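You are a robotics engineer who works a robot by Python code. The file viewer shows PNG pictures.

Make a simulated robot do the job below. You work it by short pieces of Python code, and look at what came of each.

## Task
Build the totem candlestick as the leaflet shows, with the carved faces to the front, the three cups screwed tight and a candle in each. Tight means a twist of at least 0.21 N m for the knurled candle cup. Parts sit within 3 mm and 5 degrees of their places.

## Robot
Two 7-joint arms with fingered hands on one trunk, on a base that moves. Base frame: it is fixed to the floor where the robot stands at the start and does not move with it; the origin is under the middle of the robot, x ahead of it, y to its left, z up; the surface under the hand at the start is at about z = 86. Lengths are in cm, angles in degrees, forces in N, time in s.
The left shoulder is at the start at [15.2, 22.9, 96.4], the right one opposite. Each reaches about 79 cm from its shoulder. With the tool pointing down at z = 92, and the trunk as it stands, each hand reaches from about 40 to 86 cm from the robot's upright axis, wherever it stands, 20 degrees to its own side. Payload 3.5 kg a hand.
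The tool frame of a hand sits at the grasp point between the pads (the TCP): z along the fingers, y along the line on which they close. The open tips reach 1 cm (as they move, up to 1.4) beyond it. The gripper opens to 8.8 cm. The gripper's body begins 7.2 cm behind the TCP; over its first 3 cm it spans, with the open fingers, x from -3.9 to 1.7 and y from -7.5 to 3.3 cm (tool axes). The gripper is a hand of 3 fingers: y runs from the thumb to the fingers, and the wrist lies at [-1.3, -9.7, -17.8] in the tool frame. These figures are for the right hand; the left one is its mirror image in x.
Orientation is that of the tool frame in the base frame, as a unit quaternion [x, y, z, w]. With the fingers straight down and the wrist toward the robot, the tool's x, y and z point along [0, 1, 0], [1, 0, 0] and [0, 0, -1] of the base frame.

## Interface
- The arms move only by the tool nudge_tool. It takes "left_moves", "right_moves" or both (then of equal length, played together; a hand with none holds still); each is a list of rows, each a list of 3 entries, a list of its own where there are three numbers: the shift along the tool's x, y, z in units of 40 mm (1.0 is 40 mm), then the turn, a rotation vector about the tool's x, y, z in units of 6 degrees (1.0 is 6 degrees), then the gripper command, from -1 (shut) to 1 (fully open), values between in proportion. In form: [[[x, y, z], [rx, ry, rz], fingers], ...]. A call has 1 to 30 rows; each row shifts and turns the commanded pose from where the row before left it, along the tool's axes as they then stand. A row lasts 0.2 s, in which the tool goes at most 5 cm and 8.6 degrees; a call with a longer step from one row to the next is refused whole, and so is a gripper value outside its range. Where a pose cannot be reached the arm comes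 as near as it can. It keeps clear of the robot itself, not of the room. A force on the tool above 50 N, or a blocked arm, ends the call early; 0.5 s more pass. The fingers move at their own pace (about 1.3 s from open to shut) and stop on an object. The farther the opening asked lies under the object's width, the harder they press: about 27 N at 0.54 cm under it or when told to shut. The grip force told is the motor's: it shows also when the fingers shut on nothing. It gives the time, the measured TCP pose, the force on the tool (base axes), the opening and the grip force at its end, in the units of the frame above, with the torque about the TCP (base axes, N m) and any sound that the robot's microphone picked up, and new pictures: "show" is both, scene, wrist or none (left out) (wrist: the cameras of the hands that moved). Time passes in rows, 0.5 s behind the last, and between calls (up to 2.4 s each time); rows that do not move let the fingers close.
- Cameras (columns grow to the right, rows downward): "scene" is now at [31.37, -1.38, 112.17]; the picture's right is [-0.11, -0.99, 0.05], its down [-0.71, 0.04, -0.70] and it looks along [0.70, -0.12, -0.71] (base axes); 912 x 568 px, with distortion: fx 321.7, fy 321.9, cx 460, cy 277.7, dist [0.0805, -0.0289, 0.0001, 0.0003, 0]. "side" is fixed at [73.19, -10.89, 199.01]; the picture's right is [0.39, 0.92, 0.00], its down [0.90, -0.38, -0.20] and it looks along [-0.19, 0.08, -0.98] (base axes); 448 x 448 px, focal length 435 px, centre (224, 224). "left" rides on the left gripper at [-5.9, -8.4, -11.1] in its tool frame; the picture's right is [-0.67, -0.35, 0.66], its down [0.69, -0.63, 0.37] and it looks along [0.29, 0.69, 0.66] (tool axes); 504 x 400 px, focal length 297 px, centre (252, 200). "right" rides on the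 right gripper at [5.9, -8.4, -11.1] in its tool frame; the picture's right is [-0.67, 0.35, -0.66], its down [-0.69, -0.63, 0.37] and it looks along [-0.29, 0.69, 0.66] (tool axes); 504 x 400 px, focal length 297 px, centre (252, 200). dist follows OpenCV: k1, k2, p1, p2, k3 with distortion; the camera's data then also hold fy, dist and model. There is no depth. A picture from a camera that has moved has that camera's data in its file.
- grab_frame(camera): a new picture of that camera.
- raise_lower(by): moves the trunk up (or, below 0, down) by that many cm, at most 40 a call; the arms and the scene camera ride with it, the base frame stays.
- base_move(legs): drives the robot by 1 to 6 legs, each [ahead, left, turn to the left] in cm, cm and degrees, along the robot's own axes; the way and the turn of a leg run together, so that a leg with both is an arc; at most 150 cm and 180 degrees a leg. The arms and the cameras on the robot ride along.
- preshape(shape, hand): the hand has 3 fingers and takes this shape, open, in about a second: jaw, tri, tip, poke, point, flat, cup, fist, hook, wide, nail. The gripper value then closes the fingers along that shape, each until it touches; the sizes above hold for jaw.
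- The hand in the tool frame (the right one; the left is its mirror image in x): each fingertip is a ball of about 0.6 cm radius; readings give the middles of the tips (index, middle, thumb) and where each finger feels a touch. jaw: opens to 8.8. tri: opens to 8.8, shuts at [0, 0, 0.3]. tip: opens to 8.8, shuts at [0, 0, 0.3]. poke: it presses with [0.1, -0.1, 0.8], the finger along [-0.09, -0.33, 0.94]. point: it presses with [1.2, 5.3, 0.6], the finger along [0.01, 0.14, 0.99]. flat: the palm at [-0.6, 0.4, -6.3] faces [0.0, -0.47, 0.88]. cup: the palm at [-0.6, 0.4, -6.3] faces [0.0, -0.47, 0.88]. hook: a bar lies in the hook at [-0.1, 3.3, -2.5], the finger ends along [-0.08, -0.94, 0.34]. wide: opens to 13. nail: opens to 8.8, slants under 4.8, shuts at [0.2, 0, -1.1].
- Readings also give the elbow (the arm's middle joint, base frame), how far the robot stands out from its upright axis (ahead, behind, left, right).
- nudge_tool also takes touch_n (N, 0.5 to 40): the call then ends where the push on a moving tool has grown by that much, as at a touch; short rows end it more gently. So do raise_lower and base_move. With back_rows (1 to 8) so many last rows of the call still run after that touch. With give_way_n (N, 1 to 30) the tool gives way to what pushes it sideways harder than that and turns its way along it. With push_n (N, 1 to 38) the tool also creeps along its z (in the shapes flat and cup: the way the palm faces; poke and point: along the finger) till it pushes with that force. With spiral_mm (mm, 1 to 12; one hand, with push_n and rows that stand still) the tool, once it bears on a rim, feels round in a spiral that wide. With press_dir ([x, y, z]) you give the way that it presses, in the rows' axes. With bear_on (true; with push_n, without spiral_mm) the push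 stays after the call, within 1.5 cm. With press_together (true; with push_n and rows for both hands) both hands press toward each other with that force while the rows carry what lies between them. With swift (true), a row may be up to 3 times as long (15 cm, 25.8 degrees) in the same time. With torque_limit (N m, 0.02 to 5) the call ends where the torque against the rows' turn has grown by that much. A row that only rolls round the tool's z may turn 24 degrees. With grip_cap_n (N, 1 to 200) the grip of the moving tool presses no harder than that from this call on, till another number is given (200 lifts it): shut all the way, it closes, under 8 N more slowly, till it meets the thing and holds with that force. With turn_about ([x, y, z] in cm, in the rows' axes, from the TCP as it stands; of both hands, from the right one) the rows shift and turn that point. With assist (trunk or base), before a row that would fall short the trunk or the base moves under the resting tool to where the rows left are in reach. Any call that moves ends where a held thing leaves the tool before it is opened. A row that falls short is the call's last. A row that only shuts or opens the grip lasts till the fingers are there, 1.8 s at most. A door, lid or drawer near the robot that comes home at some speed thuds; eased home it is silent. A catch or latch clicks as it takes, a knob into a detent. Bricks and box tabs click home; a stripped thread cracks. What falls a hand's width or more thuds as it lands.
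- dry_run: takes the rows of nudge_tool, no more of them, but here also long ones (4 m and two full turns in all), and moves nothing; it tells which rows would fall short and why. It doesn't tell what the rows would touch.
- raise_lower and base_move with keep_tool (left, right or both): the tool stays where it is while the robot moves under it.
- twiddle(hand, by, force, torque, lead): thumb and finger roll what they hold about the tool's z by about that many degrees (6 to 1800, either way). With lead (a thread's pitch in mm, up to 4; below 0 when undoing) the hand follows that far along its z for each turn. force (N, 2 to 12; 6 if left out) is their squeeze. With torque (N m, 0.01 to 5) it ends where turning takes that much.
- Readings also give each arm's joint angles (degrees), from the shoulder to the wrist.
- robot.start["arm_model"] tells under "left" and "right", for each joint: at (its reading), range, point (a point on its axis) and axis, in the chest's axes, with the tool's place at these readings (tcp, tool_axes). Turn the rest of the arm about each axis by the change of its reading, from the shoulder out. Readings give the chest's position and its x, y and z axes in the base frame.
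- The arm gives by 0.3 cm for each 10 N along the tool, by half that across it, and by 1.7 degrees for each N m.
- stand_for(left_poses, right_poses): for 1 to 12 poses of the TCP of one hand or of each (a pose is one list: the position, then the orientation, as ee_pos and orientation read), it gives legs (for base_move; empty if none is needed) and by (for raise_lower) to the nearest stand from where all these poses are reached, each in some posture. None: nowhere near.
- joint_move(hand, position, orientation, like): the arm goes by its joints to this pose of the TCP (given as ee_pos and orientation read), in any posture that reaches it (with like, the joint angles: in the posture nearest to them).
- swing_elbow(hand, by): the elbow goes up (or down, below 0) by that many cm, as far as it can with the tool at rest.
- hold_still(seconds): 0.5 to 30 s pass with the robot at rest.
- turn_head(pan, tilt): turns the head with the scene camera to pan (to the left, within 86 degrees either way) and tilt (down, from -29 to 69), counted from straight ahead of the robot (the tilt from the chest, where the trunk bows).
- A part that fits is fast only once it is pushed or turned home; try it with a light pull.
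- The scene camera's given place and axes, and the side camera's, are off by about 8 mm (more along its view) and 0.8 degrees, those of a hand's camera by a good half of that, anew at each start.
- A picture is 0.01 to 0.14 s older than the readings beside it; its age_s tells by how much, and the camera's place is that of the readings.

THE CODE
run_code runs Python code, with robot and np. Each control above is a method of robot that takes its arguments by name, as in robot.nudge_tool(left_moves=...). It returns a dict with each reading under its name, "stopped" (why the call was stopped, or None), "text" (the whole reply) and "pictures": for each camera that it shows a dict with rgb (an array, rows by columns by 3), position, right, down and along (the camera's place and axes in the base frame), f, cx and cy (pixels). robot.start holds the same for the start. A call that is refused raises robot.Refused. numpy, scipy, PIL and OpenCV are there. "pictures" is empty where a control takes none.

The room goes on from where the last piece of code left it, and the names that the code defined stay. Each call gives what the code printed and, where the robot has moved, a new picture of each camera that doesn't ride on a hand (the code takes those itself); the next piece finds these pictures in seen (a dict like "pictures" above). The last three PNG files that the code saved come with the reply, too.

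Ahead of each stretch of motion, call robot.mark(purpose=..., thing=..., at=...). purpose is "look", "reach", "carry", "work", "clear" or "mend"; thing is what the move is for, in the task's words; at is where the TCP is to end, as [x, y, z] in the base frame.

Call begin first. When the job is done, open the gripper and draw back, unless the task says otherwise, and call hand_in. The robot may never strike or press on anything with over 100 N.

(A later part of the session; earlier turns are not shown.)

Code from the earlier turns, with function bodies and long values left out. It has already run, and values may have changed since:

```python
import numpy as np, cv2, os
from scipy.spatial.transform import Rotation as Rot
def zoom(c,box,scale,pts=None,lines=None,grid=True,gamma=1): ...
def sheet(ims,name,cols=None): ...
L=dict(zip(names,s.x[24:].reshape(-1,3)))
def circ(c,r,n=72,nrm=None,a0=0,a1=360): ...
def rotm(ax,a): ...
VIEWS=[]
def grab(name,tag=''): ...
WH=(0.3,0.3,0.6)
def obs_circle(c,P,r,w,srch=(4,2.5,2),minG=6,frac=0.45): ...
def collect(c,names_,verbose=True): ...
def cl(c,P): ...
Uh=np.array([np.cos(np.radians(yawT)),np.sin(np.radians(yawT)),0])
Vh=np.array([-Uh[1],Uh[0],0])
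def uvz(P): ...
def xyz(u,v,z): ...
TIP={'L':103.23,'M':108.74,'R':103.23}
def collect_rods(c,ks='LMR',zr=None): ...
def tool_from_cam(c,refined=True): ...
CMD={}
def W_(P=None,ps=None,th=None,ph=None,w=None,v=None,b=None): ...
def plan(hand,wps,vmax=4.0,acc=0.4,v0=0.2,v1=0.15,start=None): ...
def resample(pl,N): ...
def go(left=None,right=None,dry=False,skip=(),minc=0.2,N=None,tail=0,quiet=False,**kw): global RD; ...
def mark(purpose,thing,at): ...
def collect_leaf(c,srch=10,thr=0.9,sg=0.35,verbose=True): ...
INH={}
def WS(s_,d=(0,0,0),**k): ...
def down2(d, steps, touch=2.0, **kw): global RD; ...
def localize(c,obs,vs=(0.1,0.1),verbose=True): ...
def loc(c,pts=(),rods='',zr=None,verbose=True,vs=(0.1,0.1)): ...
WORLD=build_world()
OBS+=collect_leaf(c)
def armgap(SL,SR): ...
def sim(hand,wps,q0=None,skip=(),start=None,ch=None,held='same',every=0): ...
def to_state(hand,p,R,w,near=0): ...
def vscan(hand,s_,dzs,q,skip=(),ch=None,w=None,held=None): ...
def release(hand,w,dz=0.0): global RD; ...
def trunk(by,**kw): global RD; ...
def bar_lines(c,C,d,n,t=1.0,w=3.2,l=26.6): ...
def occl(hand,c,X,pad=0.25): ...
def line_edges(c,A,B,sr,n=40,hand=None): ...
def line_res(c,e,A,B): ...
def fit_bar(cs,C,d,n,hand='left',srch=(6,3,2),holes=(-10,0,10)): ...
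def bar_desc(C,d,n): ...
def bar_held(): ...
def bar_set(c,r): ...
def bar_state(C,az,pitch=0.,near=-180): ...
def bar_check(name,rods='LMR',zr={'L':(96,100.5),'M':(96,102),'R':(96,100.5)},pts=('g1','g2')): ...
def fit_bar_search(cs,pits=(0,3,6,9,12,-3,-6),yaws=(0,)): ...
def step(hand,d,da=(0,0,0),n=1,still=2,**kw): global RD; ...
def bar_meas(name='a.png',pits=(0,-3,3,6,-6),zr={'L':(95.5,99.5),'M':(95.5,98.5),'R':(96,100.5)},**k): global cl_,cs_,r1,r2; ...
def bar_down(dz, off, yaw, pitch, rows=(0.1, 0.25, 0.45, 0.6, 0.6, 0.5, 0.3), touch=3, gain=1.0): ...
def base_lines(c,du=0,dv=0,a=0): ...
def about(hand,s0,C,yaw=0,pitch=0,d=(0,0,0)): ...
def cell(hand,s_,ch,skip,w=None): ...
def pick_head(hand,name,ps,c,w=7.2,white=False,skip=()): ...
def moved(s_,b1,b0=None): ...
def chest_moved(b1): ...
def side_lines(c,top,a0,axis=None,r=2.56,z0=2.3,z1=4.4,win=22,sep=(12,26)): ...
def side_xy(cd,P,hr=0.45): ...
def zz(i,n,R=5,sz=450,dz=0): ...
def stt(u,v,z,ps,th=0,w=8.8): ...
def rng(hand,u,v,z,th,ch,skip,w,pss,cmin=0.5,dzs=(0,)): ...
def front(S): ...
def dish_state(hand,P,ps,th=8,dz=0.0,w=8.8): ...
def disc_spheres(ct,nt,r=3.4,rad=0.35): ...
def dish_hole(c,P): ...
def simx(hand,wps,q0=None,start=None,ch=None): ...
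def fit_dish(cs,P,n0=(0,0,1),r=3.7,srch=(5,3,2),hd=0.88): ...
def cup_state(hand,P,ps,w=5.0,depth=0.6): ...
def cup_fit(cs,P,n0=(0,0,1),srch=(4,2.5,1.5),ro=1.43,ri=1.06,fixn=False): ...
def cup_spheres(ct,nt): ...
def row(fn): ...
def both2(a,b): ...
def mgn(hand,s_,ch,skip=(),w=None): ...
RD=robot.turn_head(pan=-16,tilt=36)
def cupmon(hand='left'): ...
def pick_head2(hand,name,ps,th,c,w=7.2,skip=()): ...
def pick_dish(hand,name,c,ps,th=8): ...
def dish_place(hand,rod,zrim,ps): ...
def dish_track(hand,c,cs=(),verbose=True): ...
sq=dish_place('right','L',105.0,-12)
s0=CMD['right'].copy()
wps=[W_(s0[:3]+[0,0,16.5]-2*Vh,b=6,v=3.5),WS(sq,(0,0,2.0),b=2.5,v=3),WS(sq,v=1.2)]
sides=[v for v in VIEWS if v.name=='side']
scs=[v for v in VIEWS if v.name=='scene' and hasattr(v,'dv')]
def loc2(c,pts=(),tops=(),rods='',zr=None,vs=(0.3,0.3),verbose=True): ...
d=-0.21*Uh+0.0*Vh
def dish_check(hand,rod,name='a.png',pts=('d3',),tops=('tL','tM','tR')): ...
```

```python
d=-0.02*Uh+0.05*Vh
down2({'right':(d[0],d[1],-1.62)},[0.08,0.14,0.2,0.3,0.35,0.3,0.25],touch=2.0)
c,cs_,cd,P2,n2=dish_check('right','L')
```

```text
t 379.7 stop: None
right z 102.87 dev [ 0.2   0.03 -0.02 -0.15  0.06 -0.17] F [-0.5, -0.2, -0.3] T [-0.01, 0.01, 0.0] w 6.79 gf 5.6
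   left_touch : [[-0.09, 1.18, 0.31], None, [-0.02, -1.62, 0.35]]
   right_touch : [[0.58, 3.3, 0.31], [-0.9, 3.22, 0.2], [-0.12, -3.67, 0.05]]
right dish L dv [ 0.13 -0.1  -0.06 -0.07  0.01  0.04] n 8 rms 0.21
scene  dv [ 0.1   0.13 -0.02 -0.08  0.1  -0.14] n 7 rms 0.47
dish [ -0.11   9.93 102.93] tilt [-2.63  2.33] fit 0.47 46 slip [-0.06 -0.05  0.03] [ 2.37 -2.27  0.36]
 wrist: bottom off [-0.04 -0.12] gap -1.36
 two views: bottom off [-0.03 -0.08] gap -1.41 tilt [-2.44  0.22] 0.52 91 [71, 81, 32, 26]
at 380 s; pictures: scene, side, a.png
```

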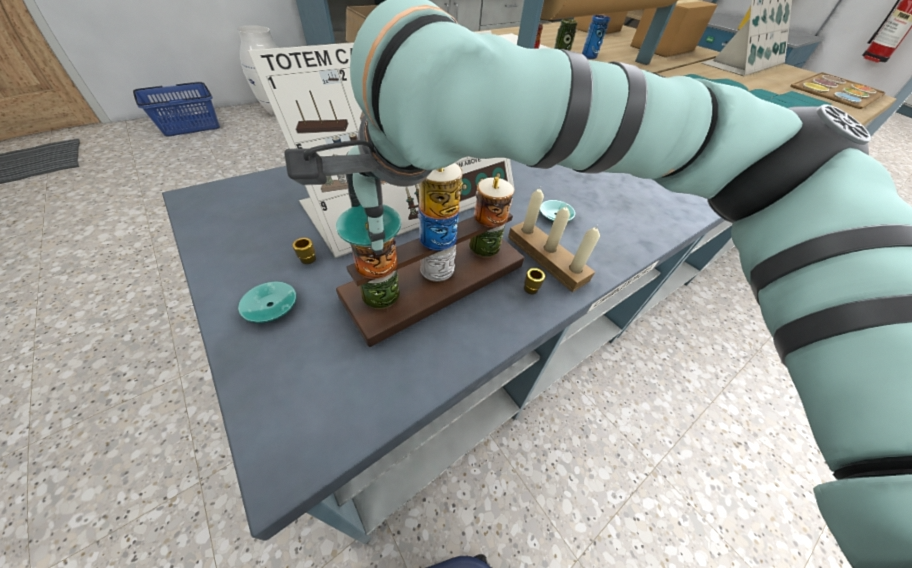

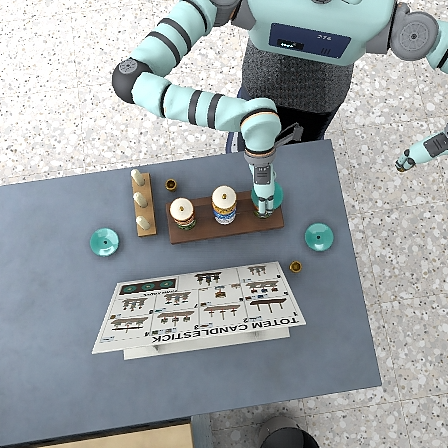

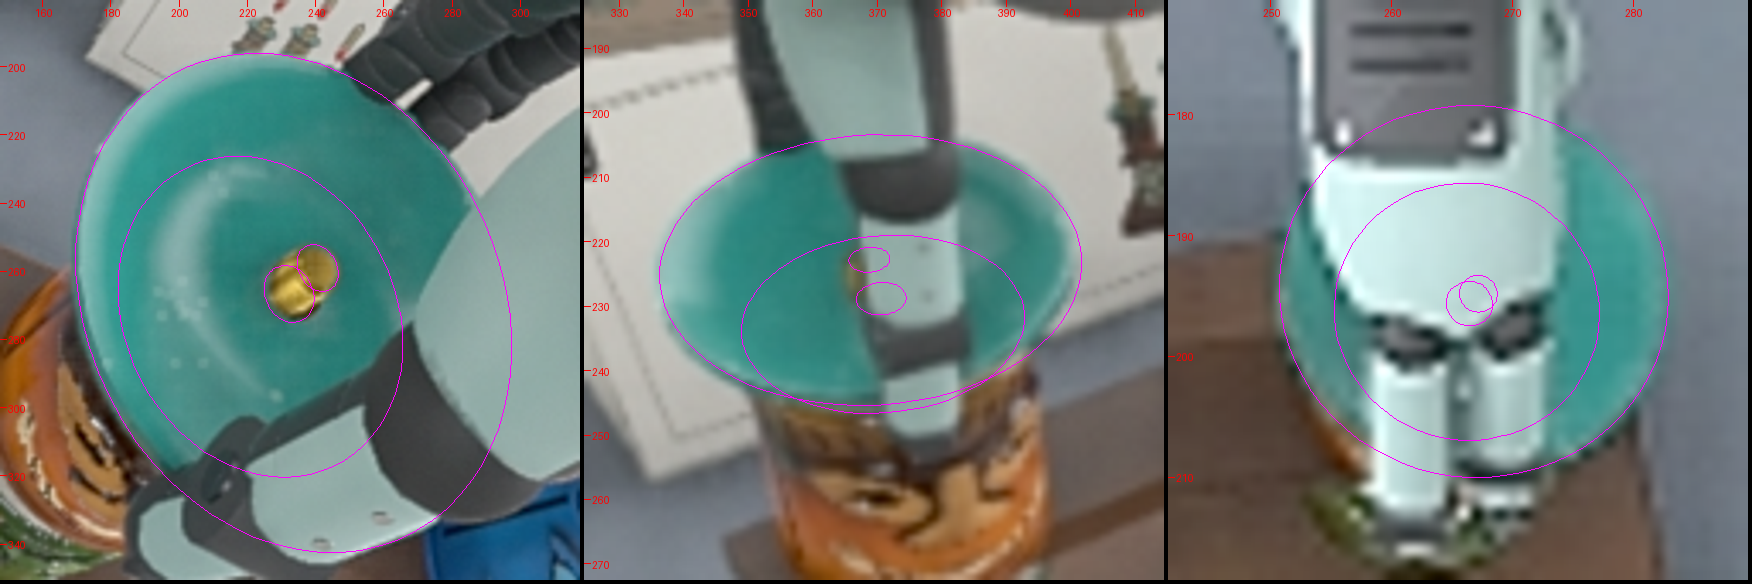

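```python
WORLD['dL']=('cyl',L['rodL'][:2].copy(),3.75,101.6,103.0)
s0=CMD['right'].copy(); s0[6]=8.8
for ps,th in ((-20,8),(-30,8),(-40,8),(-50,8),(-35,2)):
    sp=dish_state('right',L['d3'],ps,th)
    wps=[WS(s0,(0,0,3.8),v=2.0,b=2.0),W_(xyz(8,23,106.5),ps=ps,th=th,ph=0,b=7),WS(sp,(0,0,6),b=2),WS(sp,(0,0,2.6),v=2)]
    q,s1=sim('right',wps,start=s0,held=None,skip=('table',)); print(simx('right',wps,start=s0)[0])
    print(vscan('right',sp,[2.5,0],q,skip=('d3','table'))[0])
```

```text
right 11 [(0.4, 'dL', 2, 0), (1.8, 'd3', 20, 11), (1.8, 'hL2', 0, 0), (3.7, 'c2', 23, 11)] ik 0.0 margin 33 j4 [102.  15. -77.  76.  79. -89. 116.] elbow [-18.   0. 109.]
elb min [-18.   0. 109.] end [-18.   0. 109.] mg [33.  4.] e 0.0 q [102.  15. -77.  76.  79. -89. 116.]
e0.0 mg37(j2) q[100, 14, -78, 75, 76, -87, 116] elb[-18, 0, 108] [(0.8, 'dL', 40), (2.4, 'hL2', 40), (3.6, 'c2', 24)]
  right 11 [(0.4, 'dL', 2, 0), (1.8, 'd3', 20, 11), (1.8, 'hL2', 0, 0), (3.3, 'c2', 22, 11)] ik 0.0 margin 33 j4 [106.  13. -80.  73.  84. -94. 128.] elbow [-17.   2. 111.]
elb min [-17.   2. 111.] end [-17.   2. 111.] mg [33.  4.] e 0.0 q [106.  13. -80.  73.  84. -94. 128.]
e0.0 mg34(j2) q[103, 11, -82, 72, 81, -92, 128] elb[-17, 2, 109] [(1.8, 'dL', 41), (3.3, 'c2', 22), (3.5, 'hL2', 41)]
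  right 11 [(0.4, 'dL', 2, 0), (1.8, 'd3', 20, 11), (1.8, 'hL2', 0, 0), (3.2, 'c2', 21, 11)] ik 0.0 margin 32 j2 [109.   9. -84.  68.  90. -99. 139.] elbow [-17.   4. 112.]
elb min [-17.   4. 112.] end [-17.   4. 112.] mg [32.  2.] e 0.0 q [109.   9. -84.  68.  90. -99. 139.]
e0.0 mg31(j2) q[107, 8, -85, 68, 87, -97, 139] elb[-17, 4, 110] [(2.9, 'dL', 41), (3.2, 'c2', 22), (4.6, 'hL2', 41)]
  right 11 [(0.4, 'dL', 2, 0), (1.8, 'hL2', 0, 0), (1.9, 'd3', 20, 11), (3.3, 'c2', 11, 11)] ik 0.0 margin 24 j7 [ 112.    6.  -87.   63.   97. -103.  148.] elbow [-17.   6. 112.]
elb min [-17.   6. 112.] end [-17.   6. 112.] mg [24.  7.] e 0.0 q [ 112.    6.  -87.   63.   97. -103.  148.]
e0.0 mg24(j7) q[110, 4, -89, 62, 94, -101, 148] elb[-17, 7, 111] [(3.3, 'c2', 11), (4.1, 'dL', 41), (5.7, 'hL2', 41)]
  right 11 [(0.4, 'dL', 2, 0), (1.8, 'hL2', 0, 0), (1.9, 'd3', 20, 11), (3.3, 'c2', 21, 11)] ik 0.0 margin 30 j2 [ 110.    7.  -84.   64.   92. -100.  130.] elbow [-17.   5. 112.]
elb min [-17.   5. 112.] end [-17.   5. 112.] mg [30.  2.] e 0.0 q [ 110.    7.  -84.   64.   92. -100.  130.]
e0.0 mg29(j2) q[107, 6, -85, 64, 89, -98, 130] elb[-17, 5, 110] [(3.2, 'c2', 23), (3.2, 'dL', 41), (4.9, 'hL2', 41)]
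at 380 s; pictures: none, as the robot has not moved
```

```python
sp=dish_state('right',L['d3'],-45,6)
mark('clear','teal dish',CMD['right'][:3]+[0,0,4])
release('right',8.8,dz=0.05)
s0=CMD['right'].copy()
wps=[WS(s0,(0,0,3.8),v=2.0,b=2.0),W_(xyz(8,23,106.5),ps=-45,th=6,ph=0,b=7),WS(sp,(0,0,6),b=2),WS(sp,(0,0,2.6),v=2)]
Sx=resample(plan('right',wps),14); print('gap',armgap([CMD['left']]*15,Sx))
mark('reach','teal dish',sp[:3])
go(right=wps,skip=('table',),tail=1)
print(uvz(np.array(RD['right_elbow'])))
c=grab('right','d3 hover2'); cs_=grab('scene')
P,nr,e,n,E,Hh=fit_dish([c],L['d3']); print(uvz(P),np.degrees([nr@Uh,nr@Vh]),e,n)
print(vscan('right',sp,[2.5,0],RD['right_joint angles'],skip=('d3','table'))[0])
cupmon()
sheet([zoom(c,(0,0,504,400),1.6,lines=[cl(c,circ(P,3.7,nrm=nr))])],'a.png')
```

```text
right released t 385.2 None w 8.16 F [0.6, 0.6, 0.5] []
gap 2.7
right rows 12 clear [(0.4, 'dL', 2, 0), (1.9, 'd3', 20, 11), (4.4, 'c2', 20, 9)] ik 0.01 q [ 111.    6.  -86.   63.   95. -102.  142.]
right t 388.2 uvz [ 9.68 23.6  90.  ] ang [-45.17   6.17  -0.03] w 8.17 gf 0.1 dev [ 0.28 -0.14 -0.   -0.17  0.17 -0.03] F [0.0, -0.3, -0.2] T [0.01, 0.01, 0.03] q [109.3, 6.0, -84.2, 62.8, 93.0, -102.9, 141.6]
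   left_touch : [[0.01, 1.3, 0.35], None, [-0.09, -1.47, 0.12]]
   right joints allow a turn about the tool's z of : [20.0, -140.0]
[-17.27   5.74 112.1 ]
[ 9.18 23.74 87.54] [0.01 0.07] 0.1136362140380664 115
e0.0 mg27(j2) q[107, 5, -86, 62, 90, -100, 141] elb[-17, 6, 110] [(3.3, 'c2', 20), (3.7, 'dL', 41), (5.4, 'hL2', 41)]
t 388.2 cup in tool [-0.02 -0.1  -0.65] tips [0.01, 1.65, 0.27] [0.06, -1.91, 0.18]
at 390 s; pictures: scene, side, a.png
```

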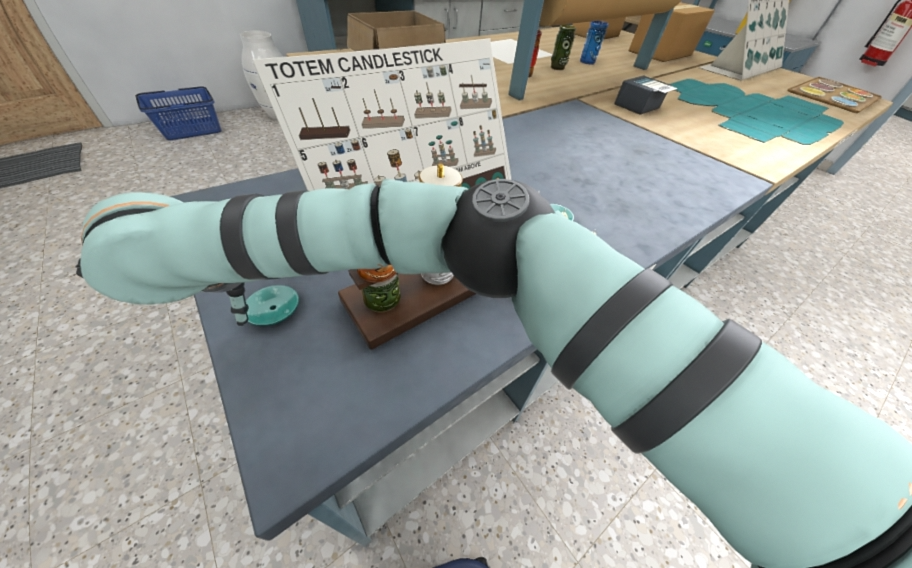

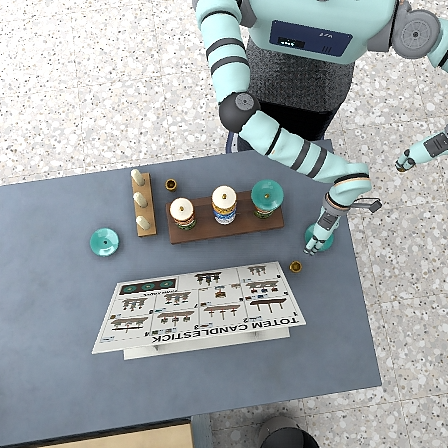

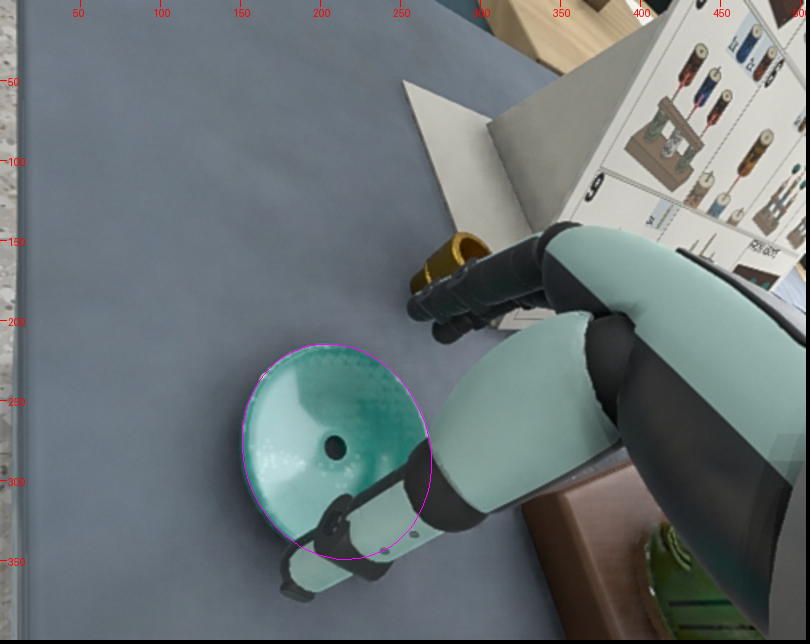

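```python
print(RD['right_fingertips'])
c2=pick_dish('right','d3',c,-45,6)
```

```text
[[0.56, 4.82, 0.33], [-1.02, 4.97, 0.28], [0.04, -5.06, 0.1]]
shift -0.3568603776886495 0.1833368014534288 -2.63414228656208
t 394.2 stop: None
right z 87.47 dev [ 0.24 -0.23  0.1  -0.17  0.31  0.05] F [0.0, 0.1, -0.1] T [-0.01, -0.03, -0.02] w 8.17 gf 0.0
   left_touch : [[-0.01, 1.34, 0.29], None, [-0.06, -1.46, 0.13]]
in tool [ 0.01 -0.12 -0.21] (np.float64(0.43975827291527236), np.float64(0.07583695181699787), 40)
right t 396.5 stop: None pos [65.91, 19.13, 87.47] w 6.98 gf 5.9 F [-0.5, -0.8, -0.3] tips [[0.45, 4.3, 0.42], [-0.84, 4.16, 0.32], [0.08, -3.82, 0.34]]
   left_mean force : [-0.23, 0.04, -1.14]
   left_touch : [[0.02, 1.27, 0.41], None, [-0.02, -1.48, 0.18]]
   right_mean force : [0.1, -0.12, 0.25]
   right_touch : [[0.4, 3.8, 0.19], [-0.83, 3.82, 0.31], [0.09, -3.38, 0.26]]
held [ 9.47 23.61 87.32] [-0.05 -0.52] 0.12847945841329206 93
(array([-0.  ,  0.19, -0.02]), array([ 0.1 ,  0.01, -0.99]))
at 396 s; pictures: scene, side, a.png
```

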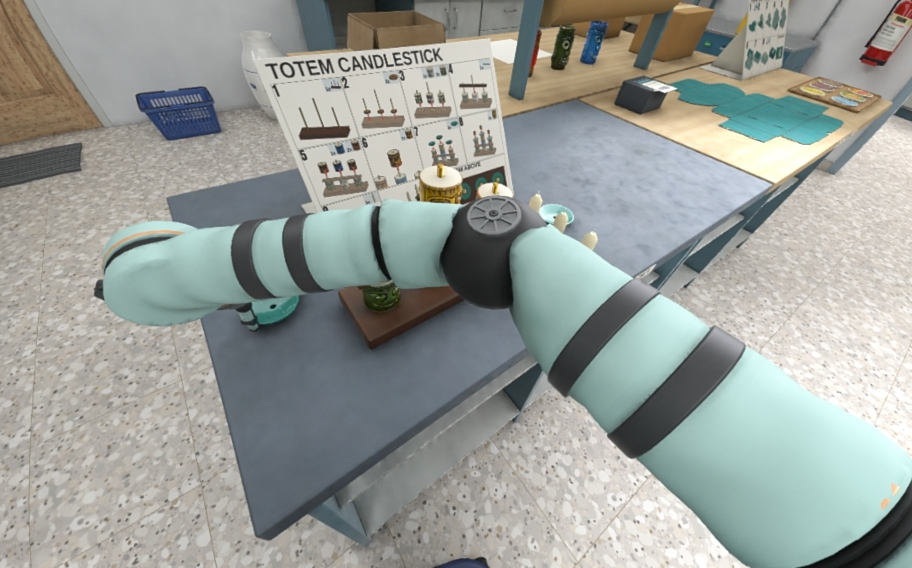

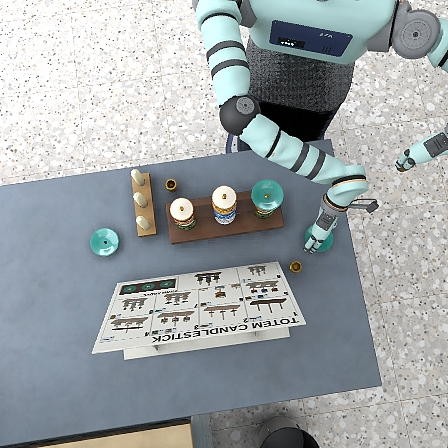

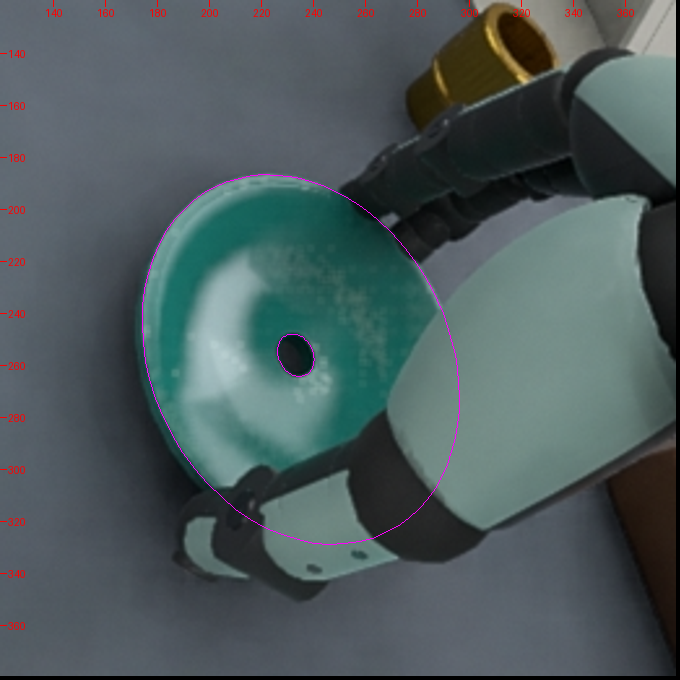

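```python
INH['right']=(np.array([-0.03,0.1,-0.12]),INH['right'][1])
sq=dish_place('right','M',110.4,-35)
s0=CMD['right'].copy()
wps=[WS(s0,(0,0,4),b=2.5,v=2),W_(xyz(10,18,103),ps=-38,b=5,v=3.5),W_(xyz(6.5,7,113),b=4,v=3.5),WS(sq,(0,0,2.2),b=2,v=3),WS(sq,v=1.2)]
Sx=resample(plan('right',wps),20); g=armgap([CMD['left']]*21,Sx); print('gap',g); print(simx('right',wps)[0])
assert g>4
mark('carry','teal dish',sq[:3])
go(right=wps,skip=('table',),minc=0.8,tail=1)
c,cs_,cd,P2,n2=dish_check('right','M',pts=(),tops=('tR',))
```

```text
gap 5.0
elb min [-17.   6. 110.] end [-30. -17. 121.] mg [28.  2.] e 0.0 q [ 112.   59.  -67.  102.  111. -111.  119.]
right rows 16 clear [(0.8, 'rodM', 73, 15), (3.8, 'dL', 41, 0), (4.3, 'c2', 23, 1), (5.2, 'hM3', 63, 11)] ik 0.0 q [ 112.   59.  -67.  102.  111. -111.  119.]
right t 399.9 uvz [ -0.01   0.04 110.33] ang [-35.42   6.34  -0.38] w 6.81 gf 6.2 dev [ 0.04 -0.06  0.05 -0.42  0.46 -0.05] F [0.3, 0.2, -0.5] T [0.01, 0.0, -0.01] q [113.1, 59.7, -67.9, 103.1, 111.7, -111.3, 120.7]
   left_touch : [[-0.03, 1.33, 0.39], None, [-0.06, -1.51, 0.16]]
   right_touch : [[0.38, 3.61, 0.36], [-0.74, 3.71, 0.28], [0.09, -3.43, 0.23]]
   right joints allow a turn about the tool's z of : [70.0, -130.0]
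right dish M dv [ 0.12 -0.02  0.1  -0.02  0.04 -0.13] n 31 rms 0.28
scene  dv [ 0.03  0.07  0.03  0.    0.08 -0.1 ] n 25 rms 0.26
dish [  0.17  -0.05 110.24] tilt [3.87 3.11] fit 0.33 58 slip [0.05 0.1  0.2 ] [5.06 1.5  0.78]
 wrist: bottom off [ 0.07 -0.12] gap 0.4
 two views: bottom off [ 0.06 -0.1 ] gap 0.39 tilt [3.68 2.16] 0.39 93 [64, 74, 35, 8]
at 400 s; pictures: scene, side, a.png
```

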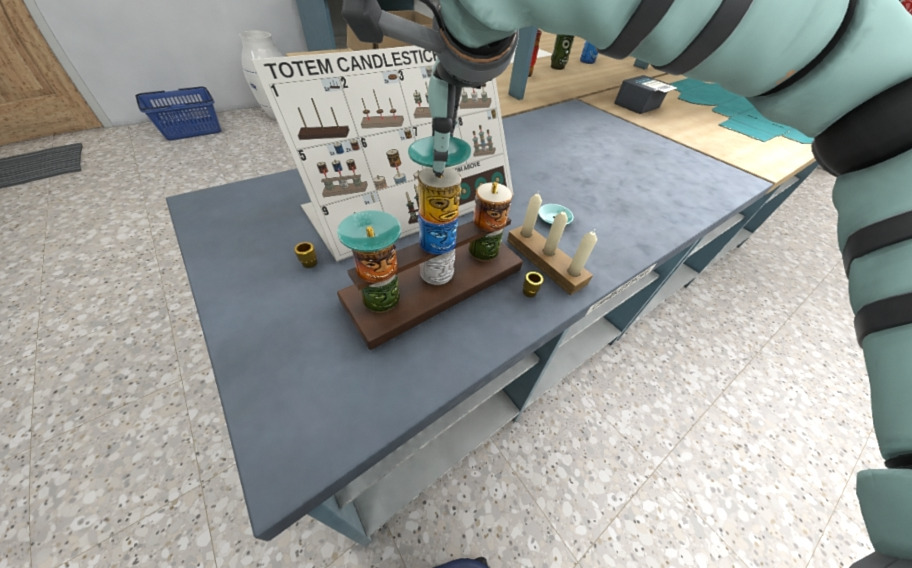

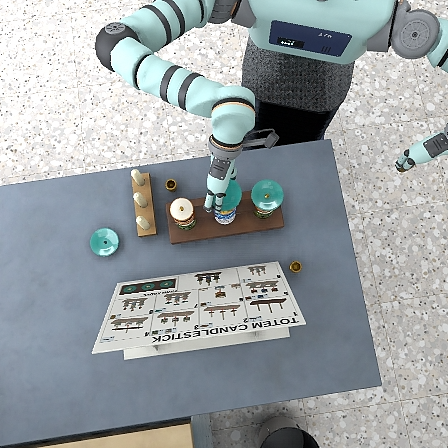

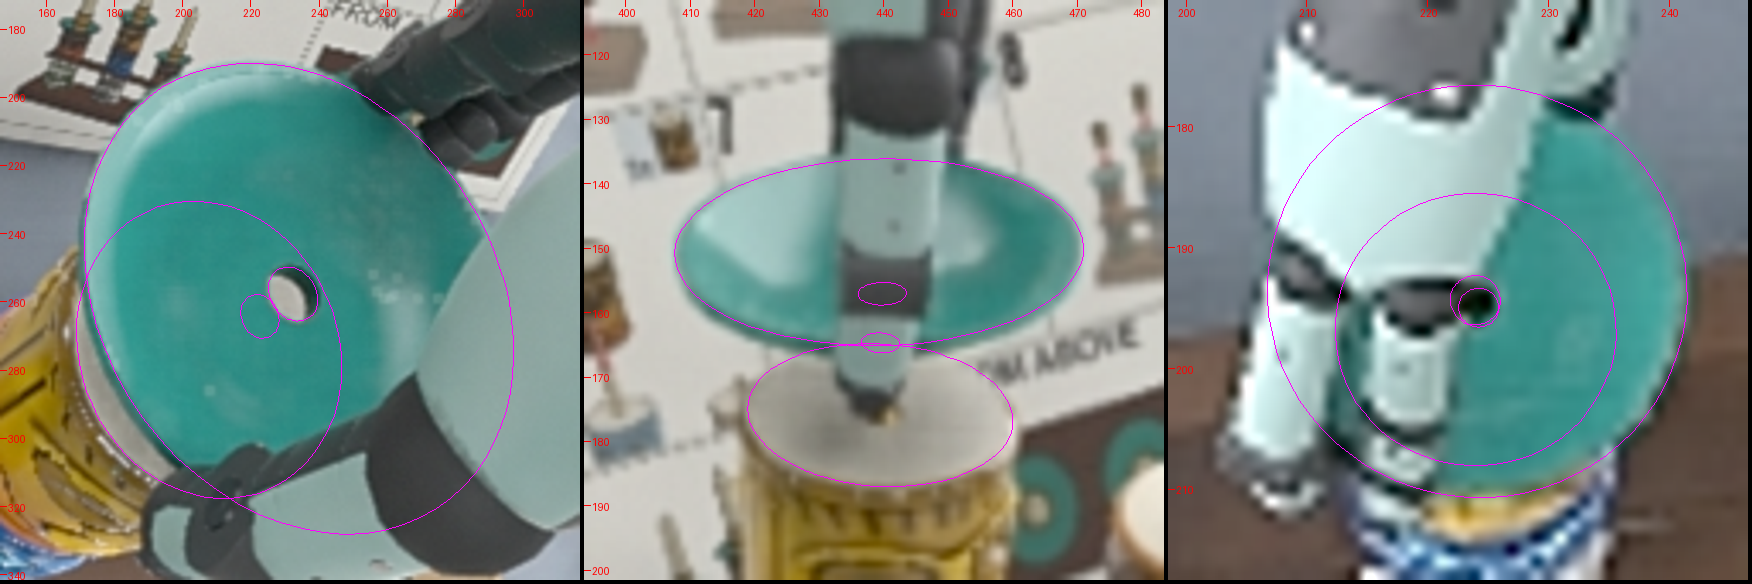

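```python
def corr2(hand,c,B,nw,rod,gain=1.0,tgt=(-0.03,-0.04),dpsi=0):
    p,R=tool_from_cam(c); s0=to_state(hand,p,R,0,CMD[hand][3]); Q=rotm([0,0,1],np.radians(dpsi))@Rot.from_rotvec(np.cross(nw,[0,0,1.])*gain).as_matrix()
    T=L['rod'+rod]+tgt[0]*Uh+tgt[1]*Vh; p1=np.r_[T[:2],B[2]]+Q@(p-B); s1=to_state(hand,p1,Q@R,0,s0[3]); d=(s1-s0)[:6]; print('corr uv',d[:3]@Uh,d[:3]@Vh,d[2:]); return d
d=corr2('right',c,P2-1.39*n2,n2,'M',0.75); d[2]-=0.1
down2({'right':tuple(d)},[0.4,0.4,0.2],touch=2.0)
c,cs_,cd,P2,n2=dish_check('right','M',pts=(),tops=('tR',))
```

```text
corr uv -0.16134608105059495 0.015558782880160037 [-0.   -0.06  2.92 -1.31]
t 401.0 stop: None
right z 110.18 dev [-0.   -0.06 -0.   -0.3   0.18 -0.22] F [0.0, 0.0, -1.0] T [-0.01, 0.04, 0.0] w 6.81 gf 5.9
   left_touch : [[-0.03, 1.26, 0.37], None, [-0.02, -1.54, 0.18]]
   right_touch : [[0.37, 3.7, 0.33], [-0.82, 3.69, 0.31], [0.1, -3.39, 0.24]]
right dish M dv [ 0.12  0.06  0.07 -0.09  0.12 -0.02] n 29 rms 0.19
scene  dv [ 0.03  0.07  0.05  0.01  0.1  -0.1 ] n 23 rms 0.21
dish [  0.03   0.02 110.2 ] tilt [1.25 1.95] fit 0.37 51 slip [-0.01  0.01 -0.  ] [ 0.16 -0.2   0.03]
 wrist: bottom off [ 0.   -0.03] gap 0.36
 two views: bottom off [-0.01 -0.01] gap 0.38 tilt [0.93 1.58] 0.42 90 [58, 78, 39, 15]
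at 401 s; pictures: scene, side, a.png
```

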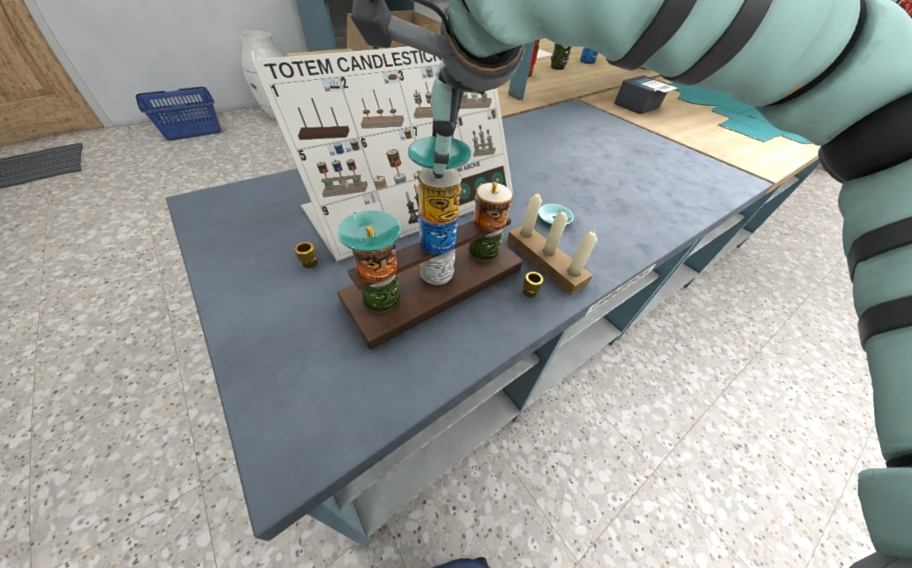

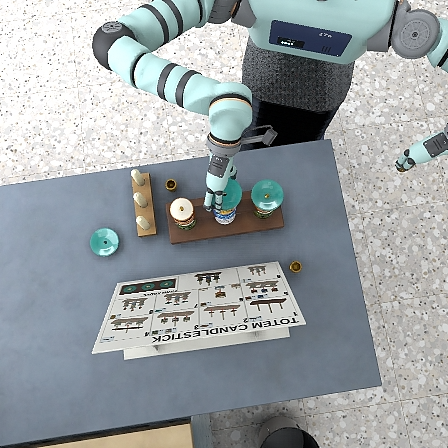

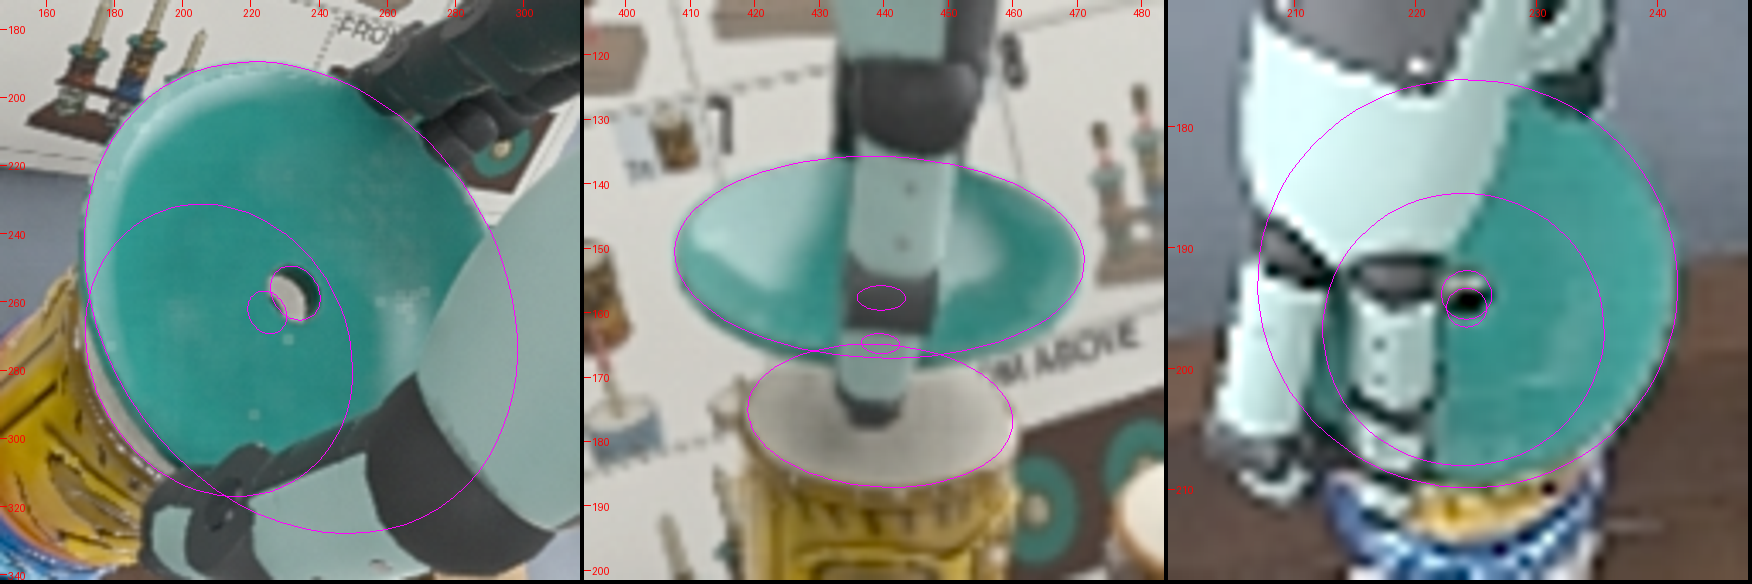

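```python
d=-0.01*Uh-0.02*Vh
down2({'right':(d[0],d[1],-1.74)},[0.14,0.16,0.2,0.3,0.37,0.32,0.25],touch=2.0)
c,cs_,cd,P2,n2=dish_check('right','M',pts=(),tops=('tR',))
```

```text
t 402.8 stop: None
right z 108.49 dev [ 0.07 -0.14  0.05 -0.3   0.18 -0.22] F [-0.2, -0.1, 0.3] T [0.03, 0.03, 0.01] w 7.02 gf 6.6
   left_touch : [[0.0, 1.34, 0.36], None, [0.02, -1.52, 0.24]]
   right_touch : [[0.38, 3.67, 0.25], [-0.81, 3.58, 0.33], [0.09, -3.5, 0.32]]
right dish M dv [ 0.1   0.01  0.16 -0.03  0.16 -0.14] n 31 rms 0.24
scene  dv [ 0.02  0.08  0.04 -0.01  0.1  -0.09] n 23 rms 0.35
dish [  0.13  -0.14 108.2 ] tilt [-0.27  2.35] fit 0.39 47 slip [-0.06  0.05  0.24] [-0.58 -1.48 -0.13]
 wrist: bottom off [ 0.13 -0.2 ] gap -1.64
 two views: bottom off [ 0.18 -0.22] gap -1.71 tilt [-1.28  2.04] 0.61 70 [51, 81, 39, 15]
at 403 s; pictures: scene, side, a.png
```

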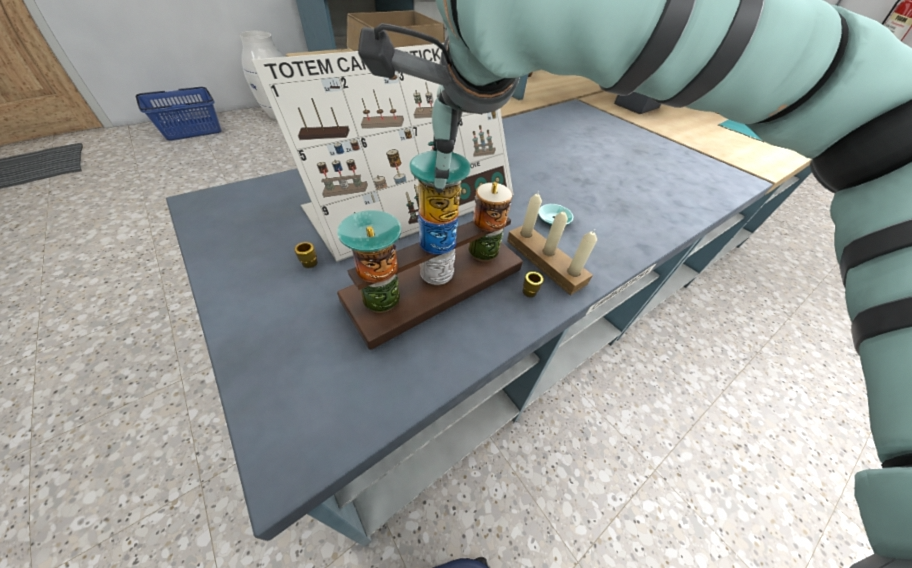

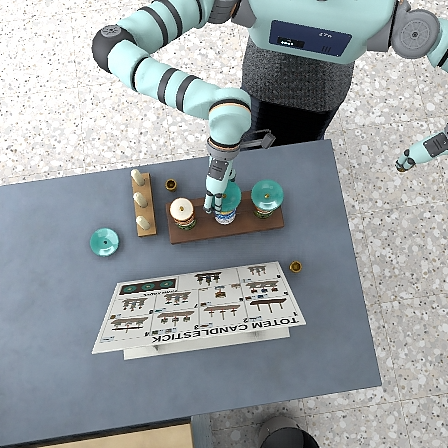

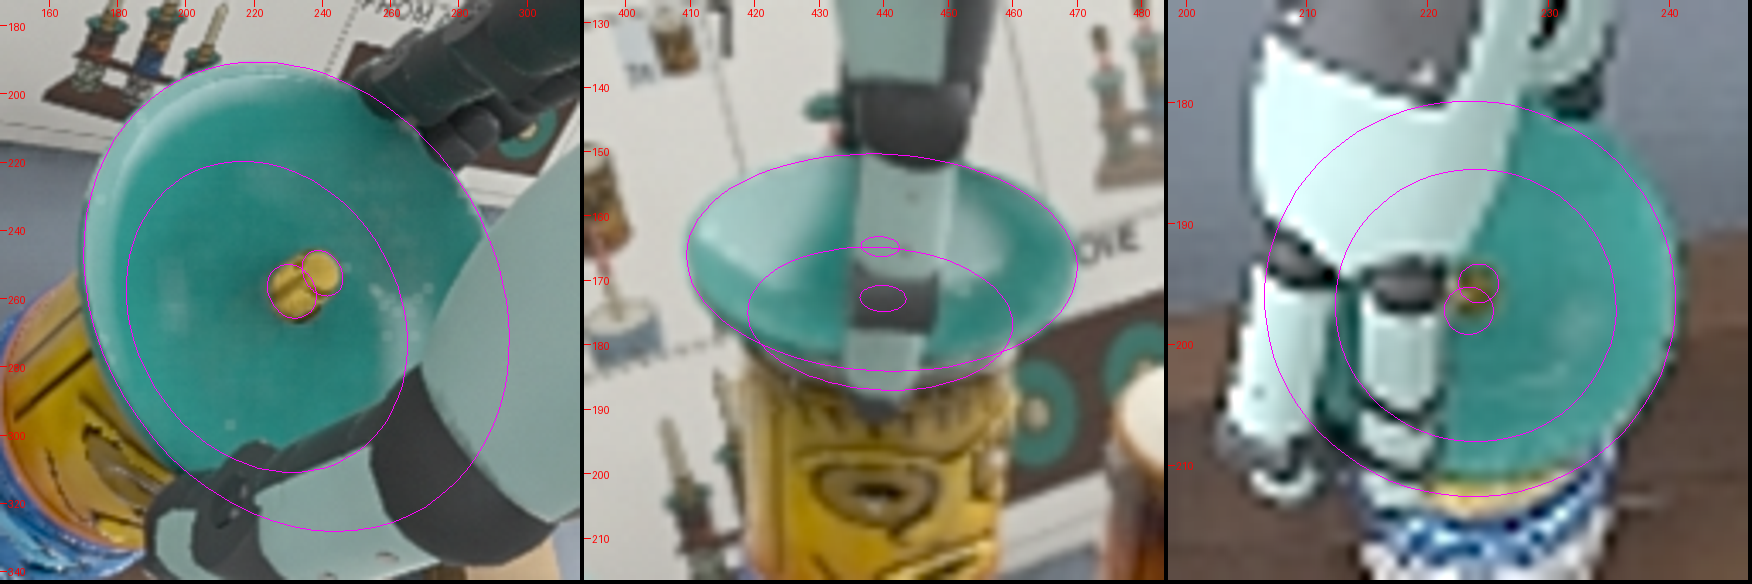

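```python
WORLD['dM']=('cyl',L['rodM'][:2].copy(),3.75,107.1,108.5)
L['d2']=xyz(2.24,-32.09,87.51)
sp=dish_state('right',L['d2'],-10,8)
s0=CMD['right'].copy(); s0[6]=8.8
wps=[WS(s0,(0,0,3.8),v=2.0,b=2.0),W_(xyz(1.5,-29,109.5),ps=-12,th=8,ph=0,b=8),WS(sp,(0,0,6),b=2),WS(sp,(0,0,2.6),v=2)]
q,s1=sim('right',wps,start=s0,held=None,skip=('table',)); print(vscan('right',sp,[2.5,0],q,skip=('d2','table'))[0])
mark('clear','teal dish',CMD['right'][:3]+[0,0,4])
release('right',8.8,dz=0.05)
mark('reach','teal dish',sp[:3])
go(right=wps,skip=('table',),tail=1)
c=grab('right','d2 hover'); cs_=grab('scene','dM on')
P,nr,e,n,E,Hh=fit_dish([c],L['d2']); print(uvz(P),np.degrees([nr@Uh,nr@Vh]),e,n)
cupmon()
u=cs_.proj(xyz(0,0,100))
sheet([zoom(c,(0,0,504,400),1.5,lines=[cl(c,circ(P,3.7,nrm=nr))]),zoom(cs_,(u[0]-110,u[1]-90,u[0]+90,u[1]+80),3.6,gamma=0.8)],'a.png')
```

```text
right 15 [(0.4, 'dM', 10, 0), (1.6, 'd2', 20, 15), (1.7, 'hM3', 20, 0), (3.8, 'rodM', 11, 0)] ik 0.0 margin 37 j4 [ 73.  60. -44.  47. 109. -70.   7.] elbow [-34. -21. 106.]
e0.0 mg44(j4) q[71, 58, -44, 46, 108, -67, 5] elb[-34, -21, 105] [(3.6, 'k2', 35), (4.0, 'wick2', 35), (5.6, 'foot', 10)]
right released t 408.0 None w 8.14 F [-0.6, 0.3, 0.4] []
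right rows 16 clear [(0.4, 'dM', 11, 0), (1.6, 'd2', 20, 15), (8.5, 'k1', 0, 12), (8.7, 'rodR', 0, 6)] ik 0.02 q [ 73.  60. -44.  47. 109. -70.   7.]
right t 412.4 uvz [  2.35 -32.    89.97] ang [-10.25   8.34  -0.19] w 8.14 gf 0.1 dev [ 0.08 -0.04 -0.04 -0.25  0.34 -0.19] F [-1.0, 0.2, 0.3] T [0.01, 0.01, 0.01] q [71.7, 61.1, -42.1, 50.5, 107.7, -70.0, 9.4]
   left_touch : [[-0.04, 1.22, 0.32], None, [0.04, -1.63, 0.32]]
   right joints allow a turn about the tool's z of : [90.0, -20.0]
[  2.34 -32.04  87.5 ] [0.09 0.06] 0.11242877667113282 119
t 412.4 cup in tool [-0.04 -0.25 -0.65] tips [0.02, 1.52, 0.31] [0.08, -1.91, 0.35]
at 415 s; pictures: scene, side, a.png
```

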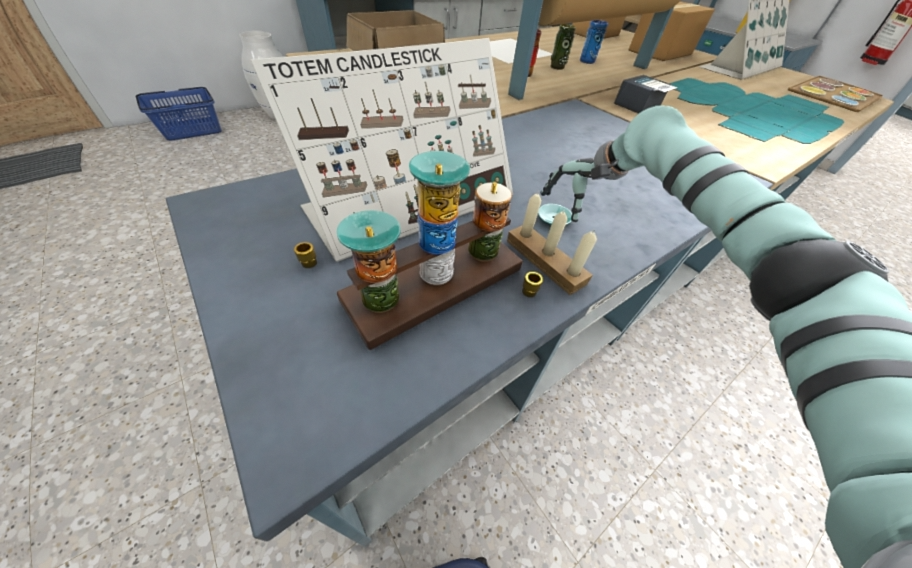

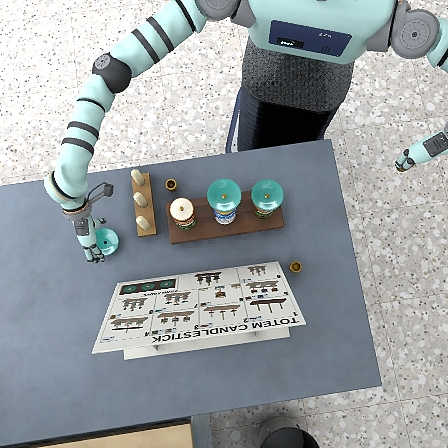

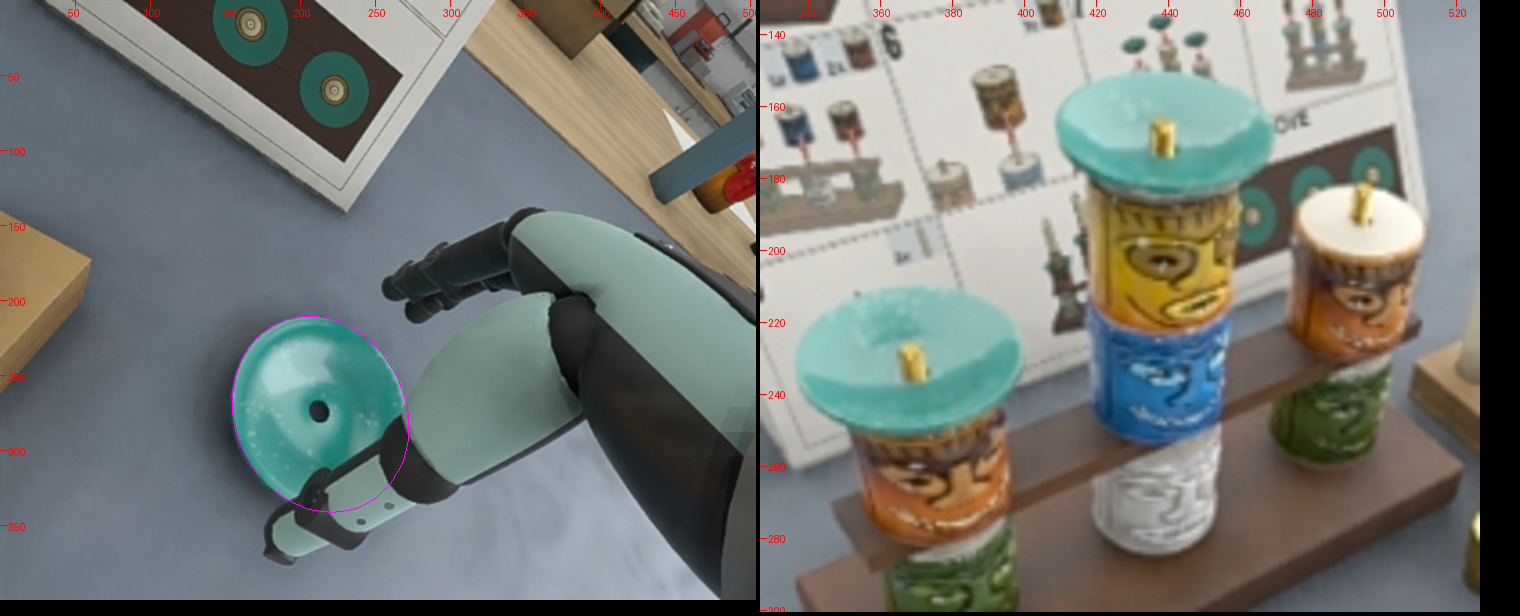

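```python
c2=pick_dish('right','d2',c,-10,8)
```

```text
shift 0.006367092649564475 0.004465419938028111 -2.585401996207777
t 418.2 stop: None
right z 87.33 dev [-0.08 -0.04 -0.09 -0.25  0.34 -0.19] F [1.2, 0.2, 0.3] T [-0.02, 0.03, -0.01] w 8.14 gf 0.1
   left_touch : [[0.02, 1.25, 0.3], None, [0.0, -1.55, 0.31]]
in tool [-0.05 -0.06 -0.15] (np.float64(0.45070838449490763), np.float64(0.1113686611520614), 40)
right t 420.4 stop: None pos [45.38, -33.16, 87.34] w 7.0 gf 6.1 F [0.5, 0.0, 0.9] tips [[0.46, 4.23, 0.36], [-0.9, 4.14, 0.26], [0.03, -3.8, 0.24]]
   left_mean force : [-0.4, -0.2, -1.02]
   left_touch : [[0.03, 1.12, 0.33], None, [0.14, -1.57, 0.23]]
   right_mean force : [-0.02, 0.24, 0.17]
   right_touch : [[0.55, 3.75, 0.14], [-0.94, 3.74, 0.17], [-0.03, -3.41, 0.33]]
held [  2.35 -32.1   87.46] [ 0.13 -0.19] 0.1180770004088305 101
(array([-0.08,  0.03, -0.11]), array([ 0.14,  0.01, -0.99]))
at 420 s; pictures: scene, side, a.png
```

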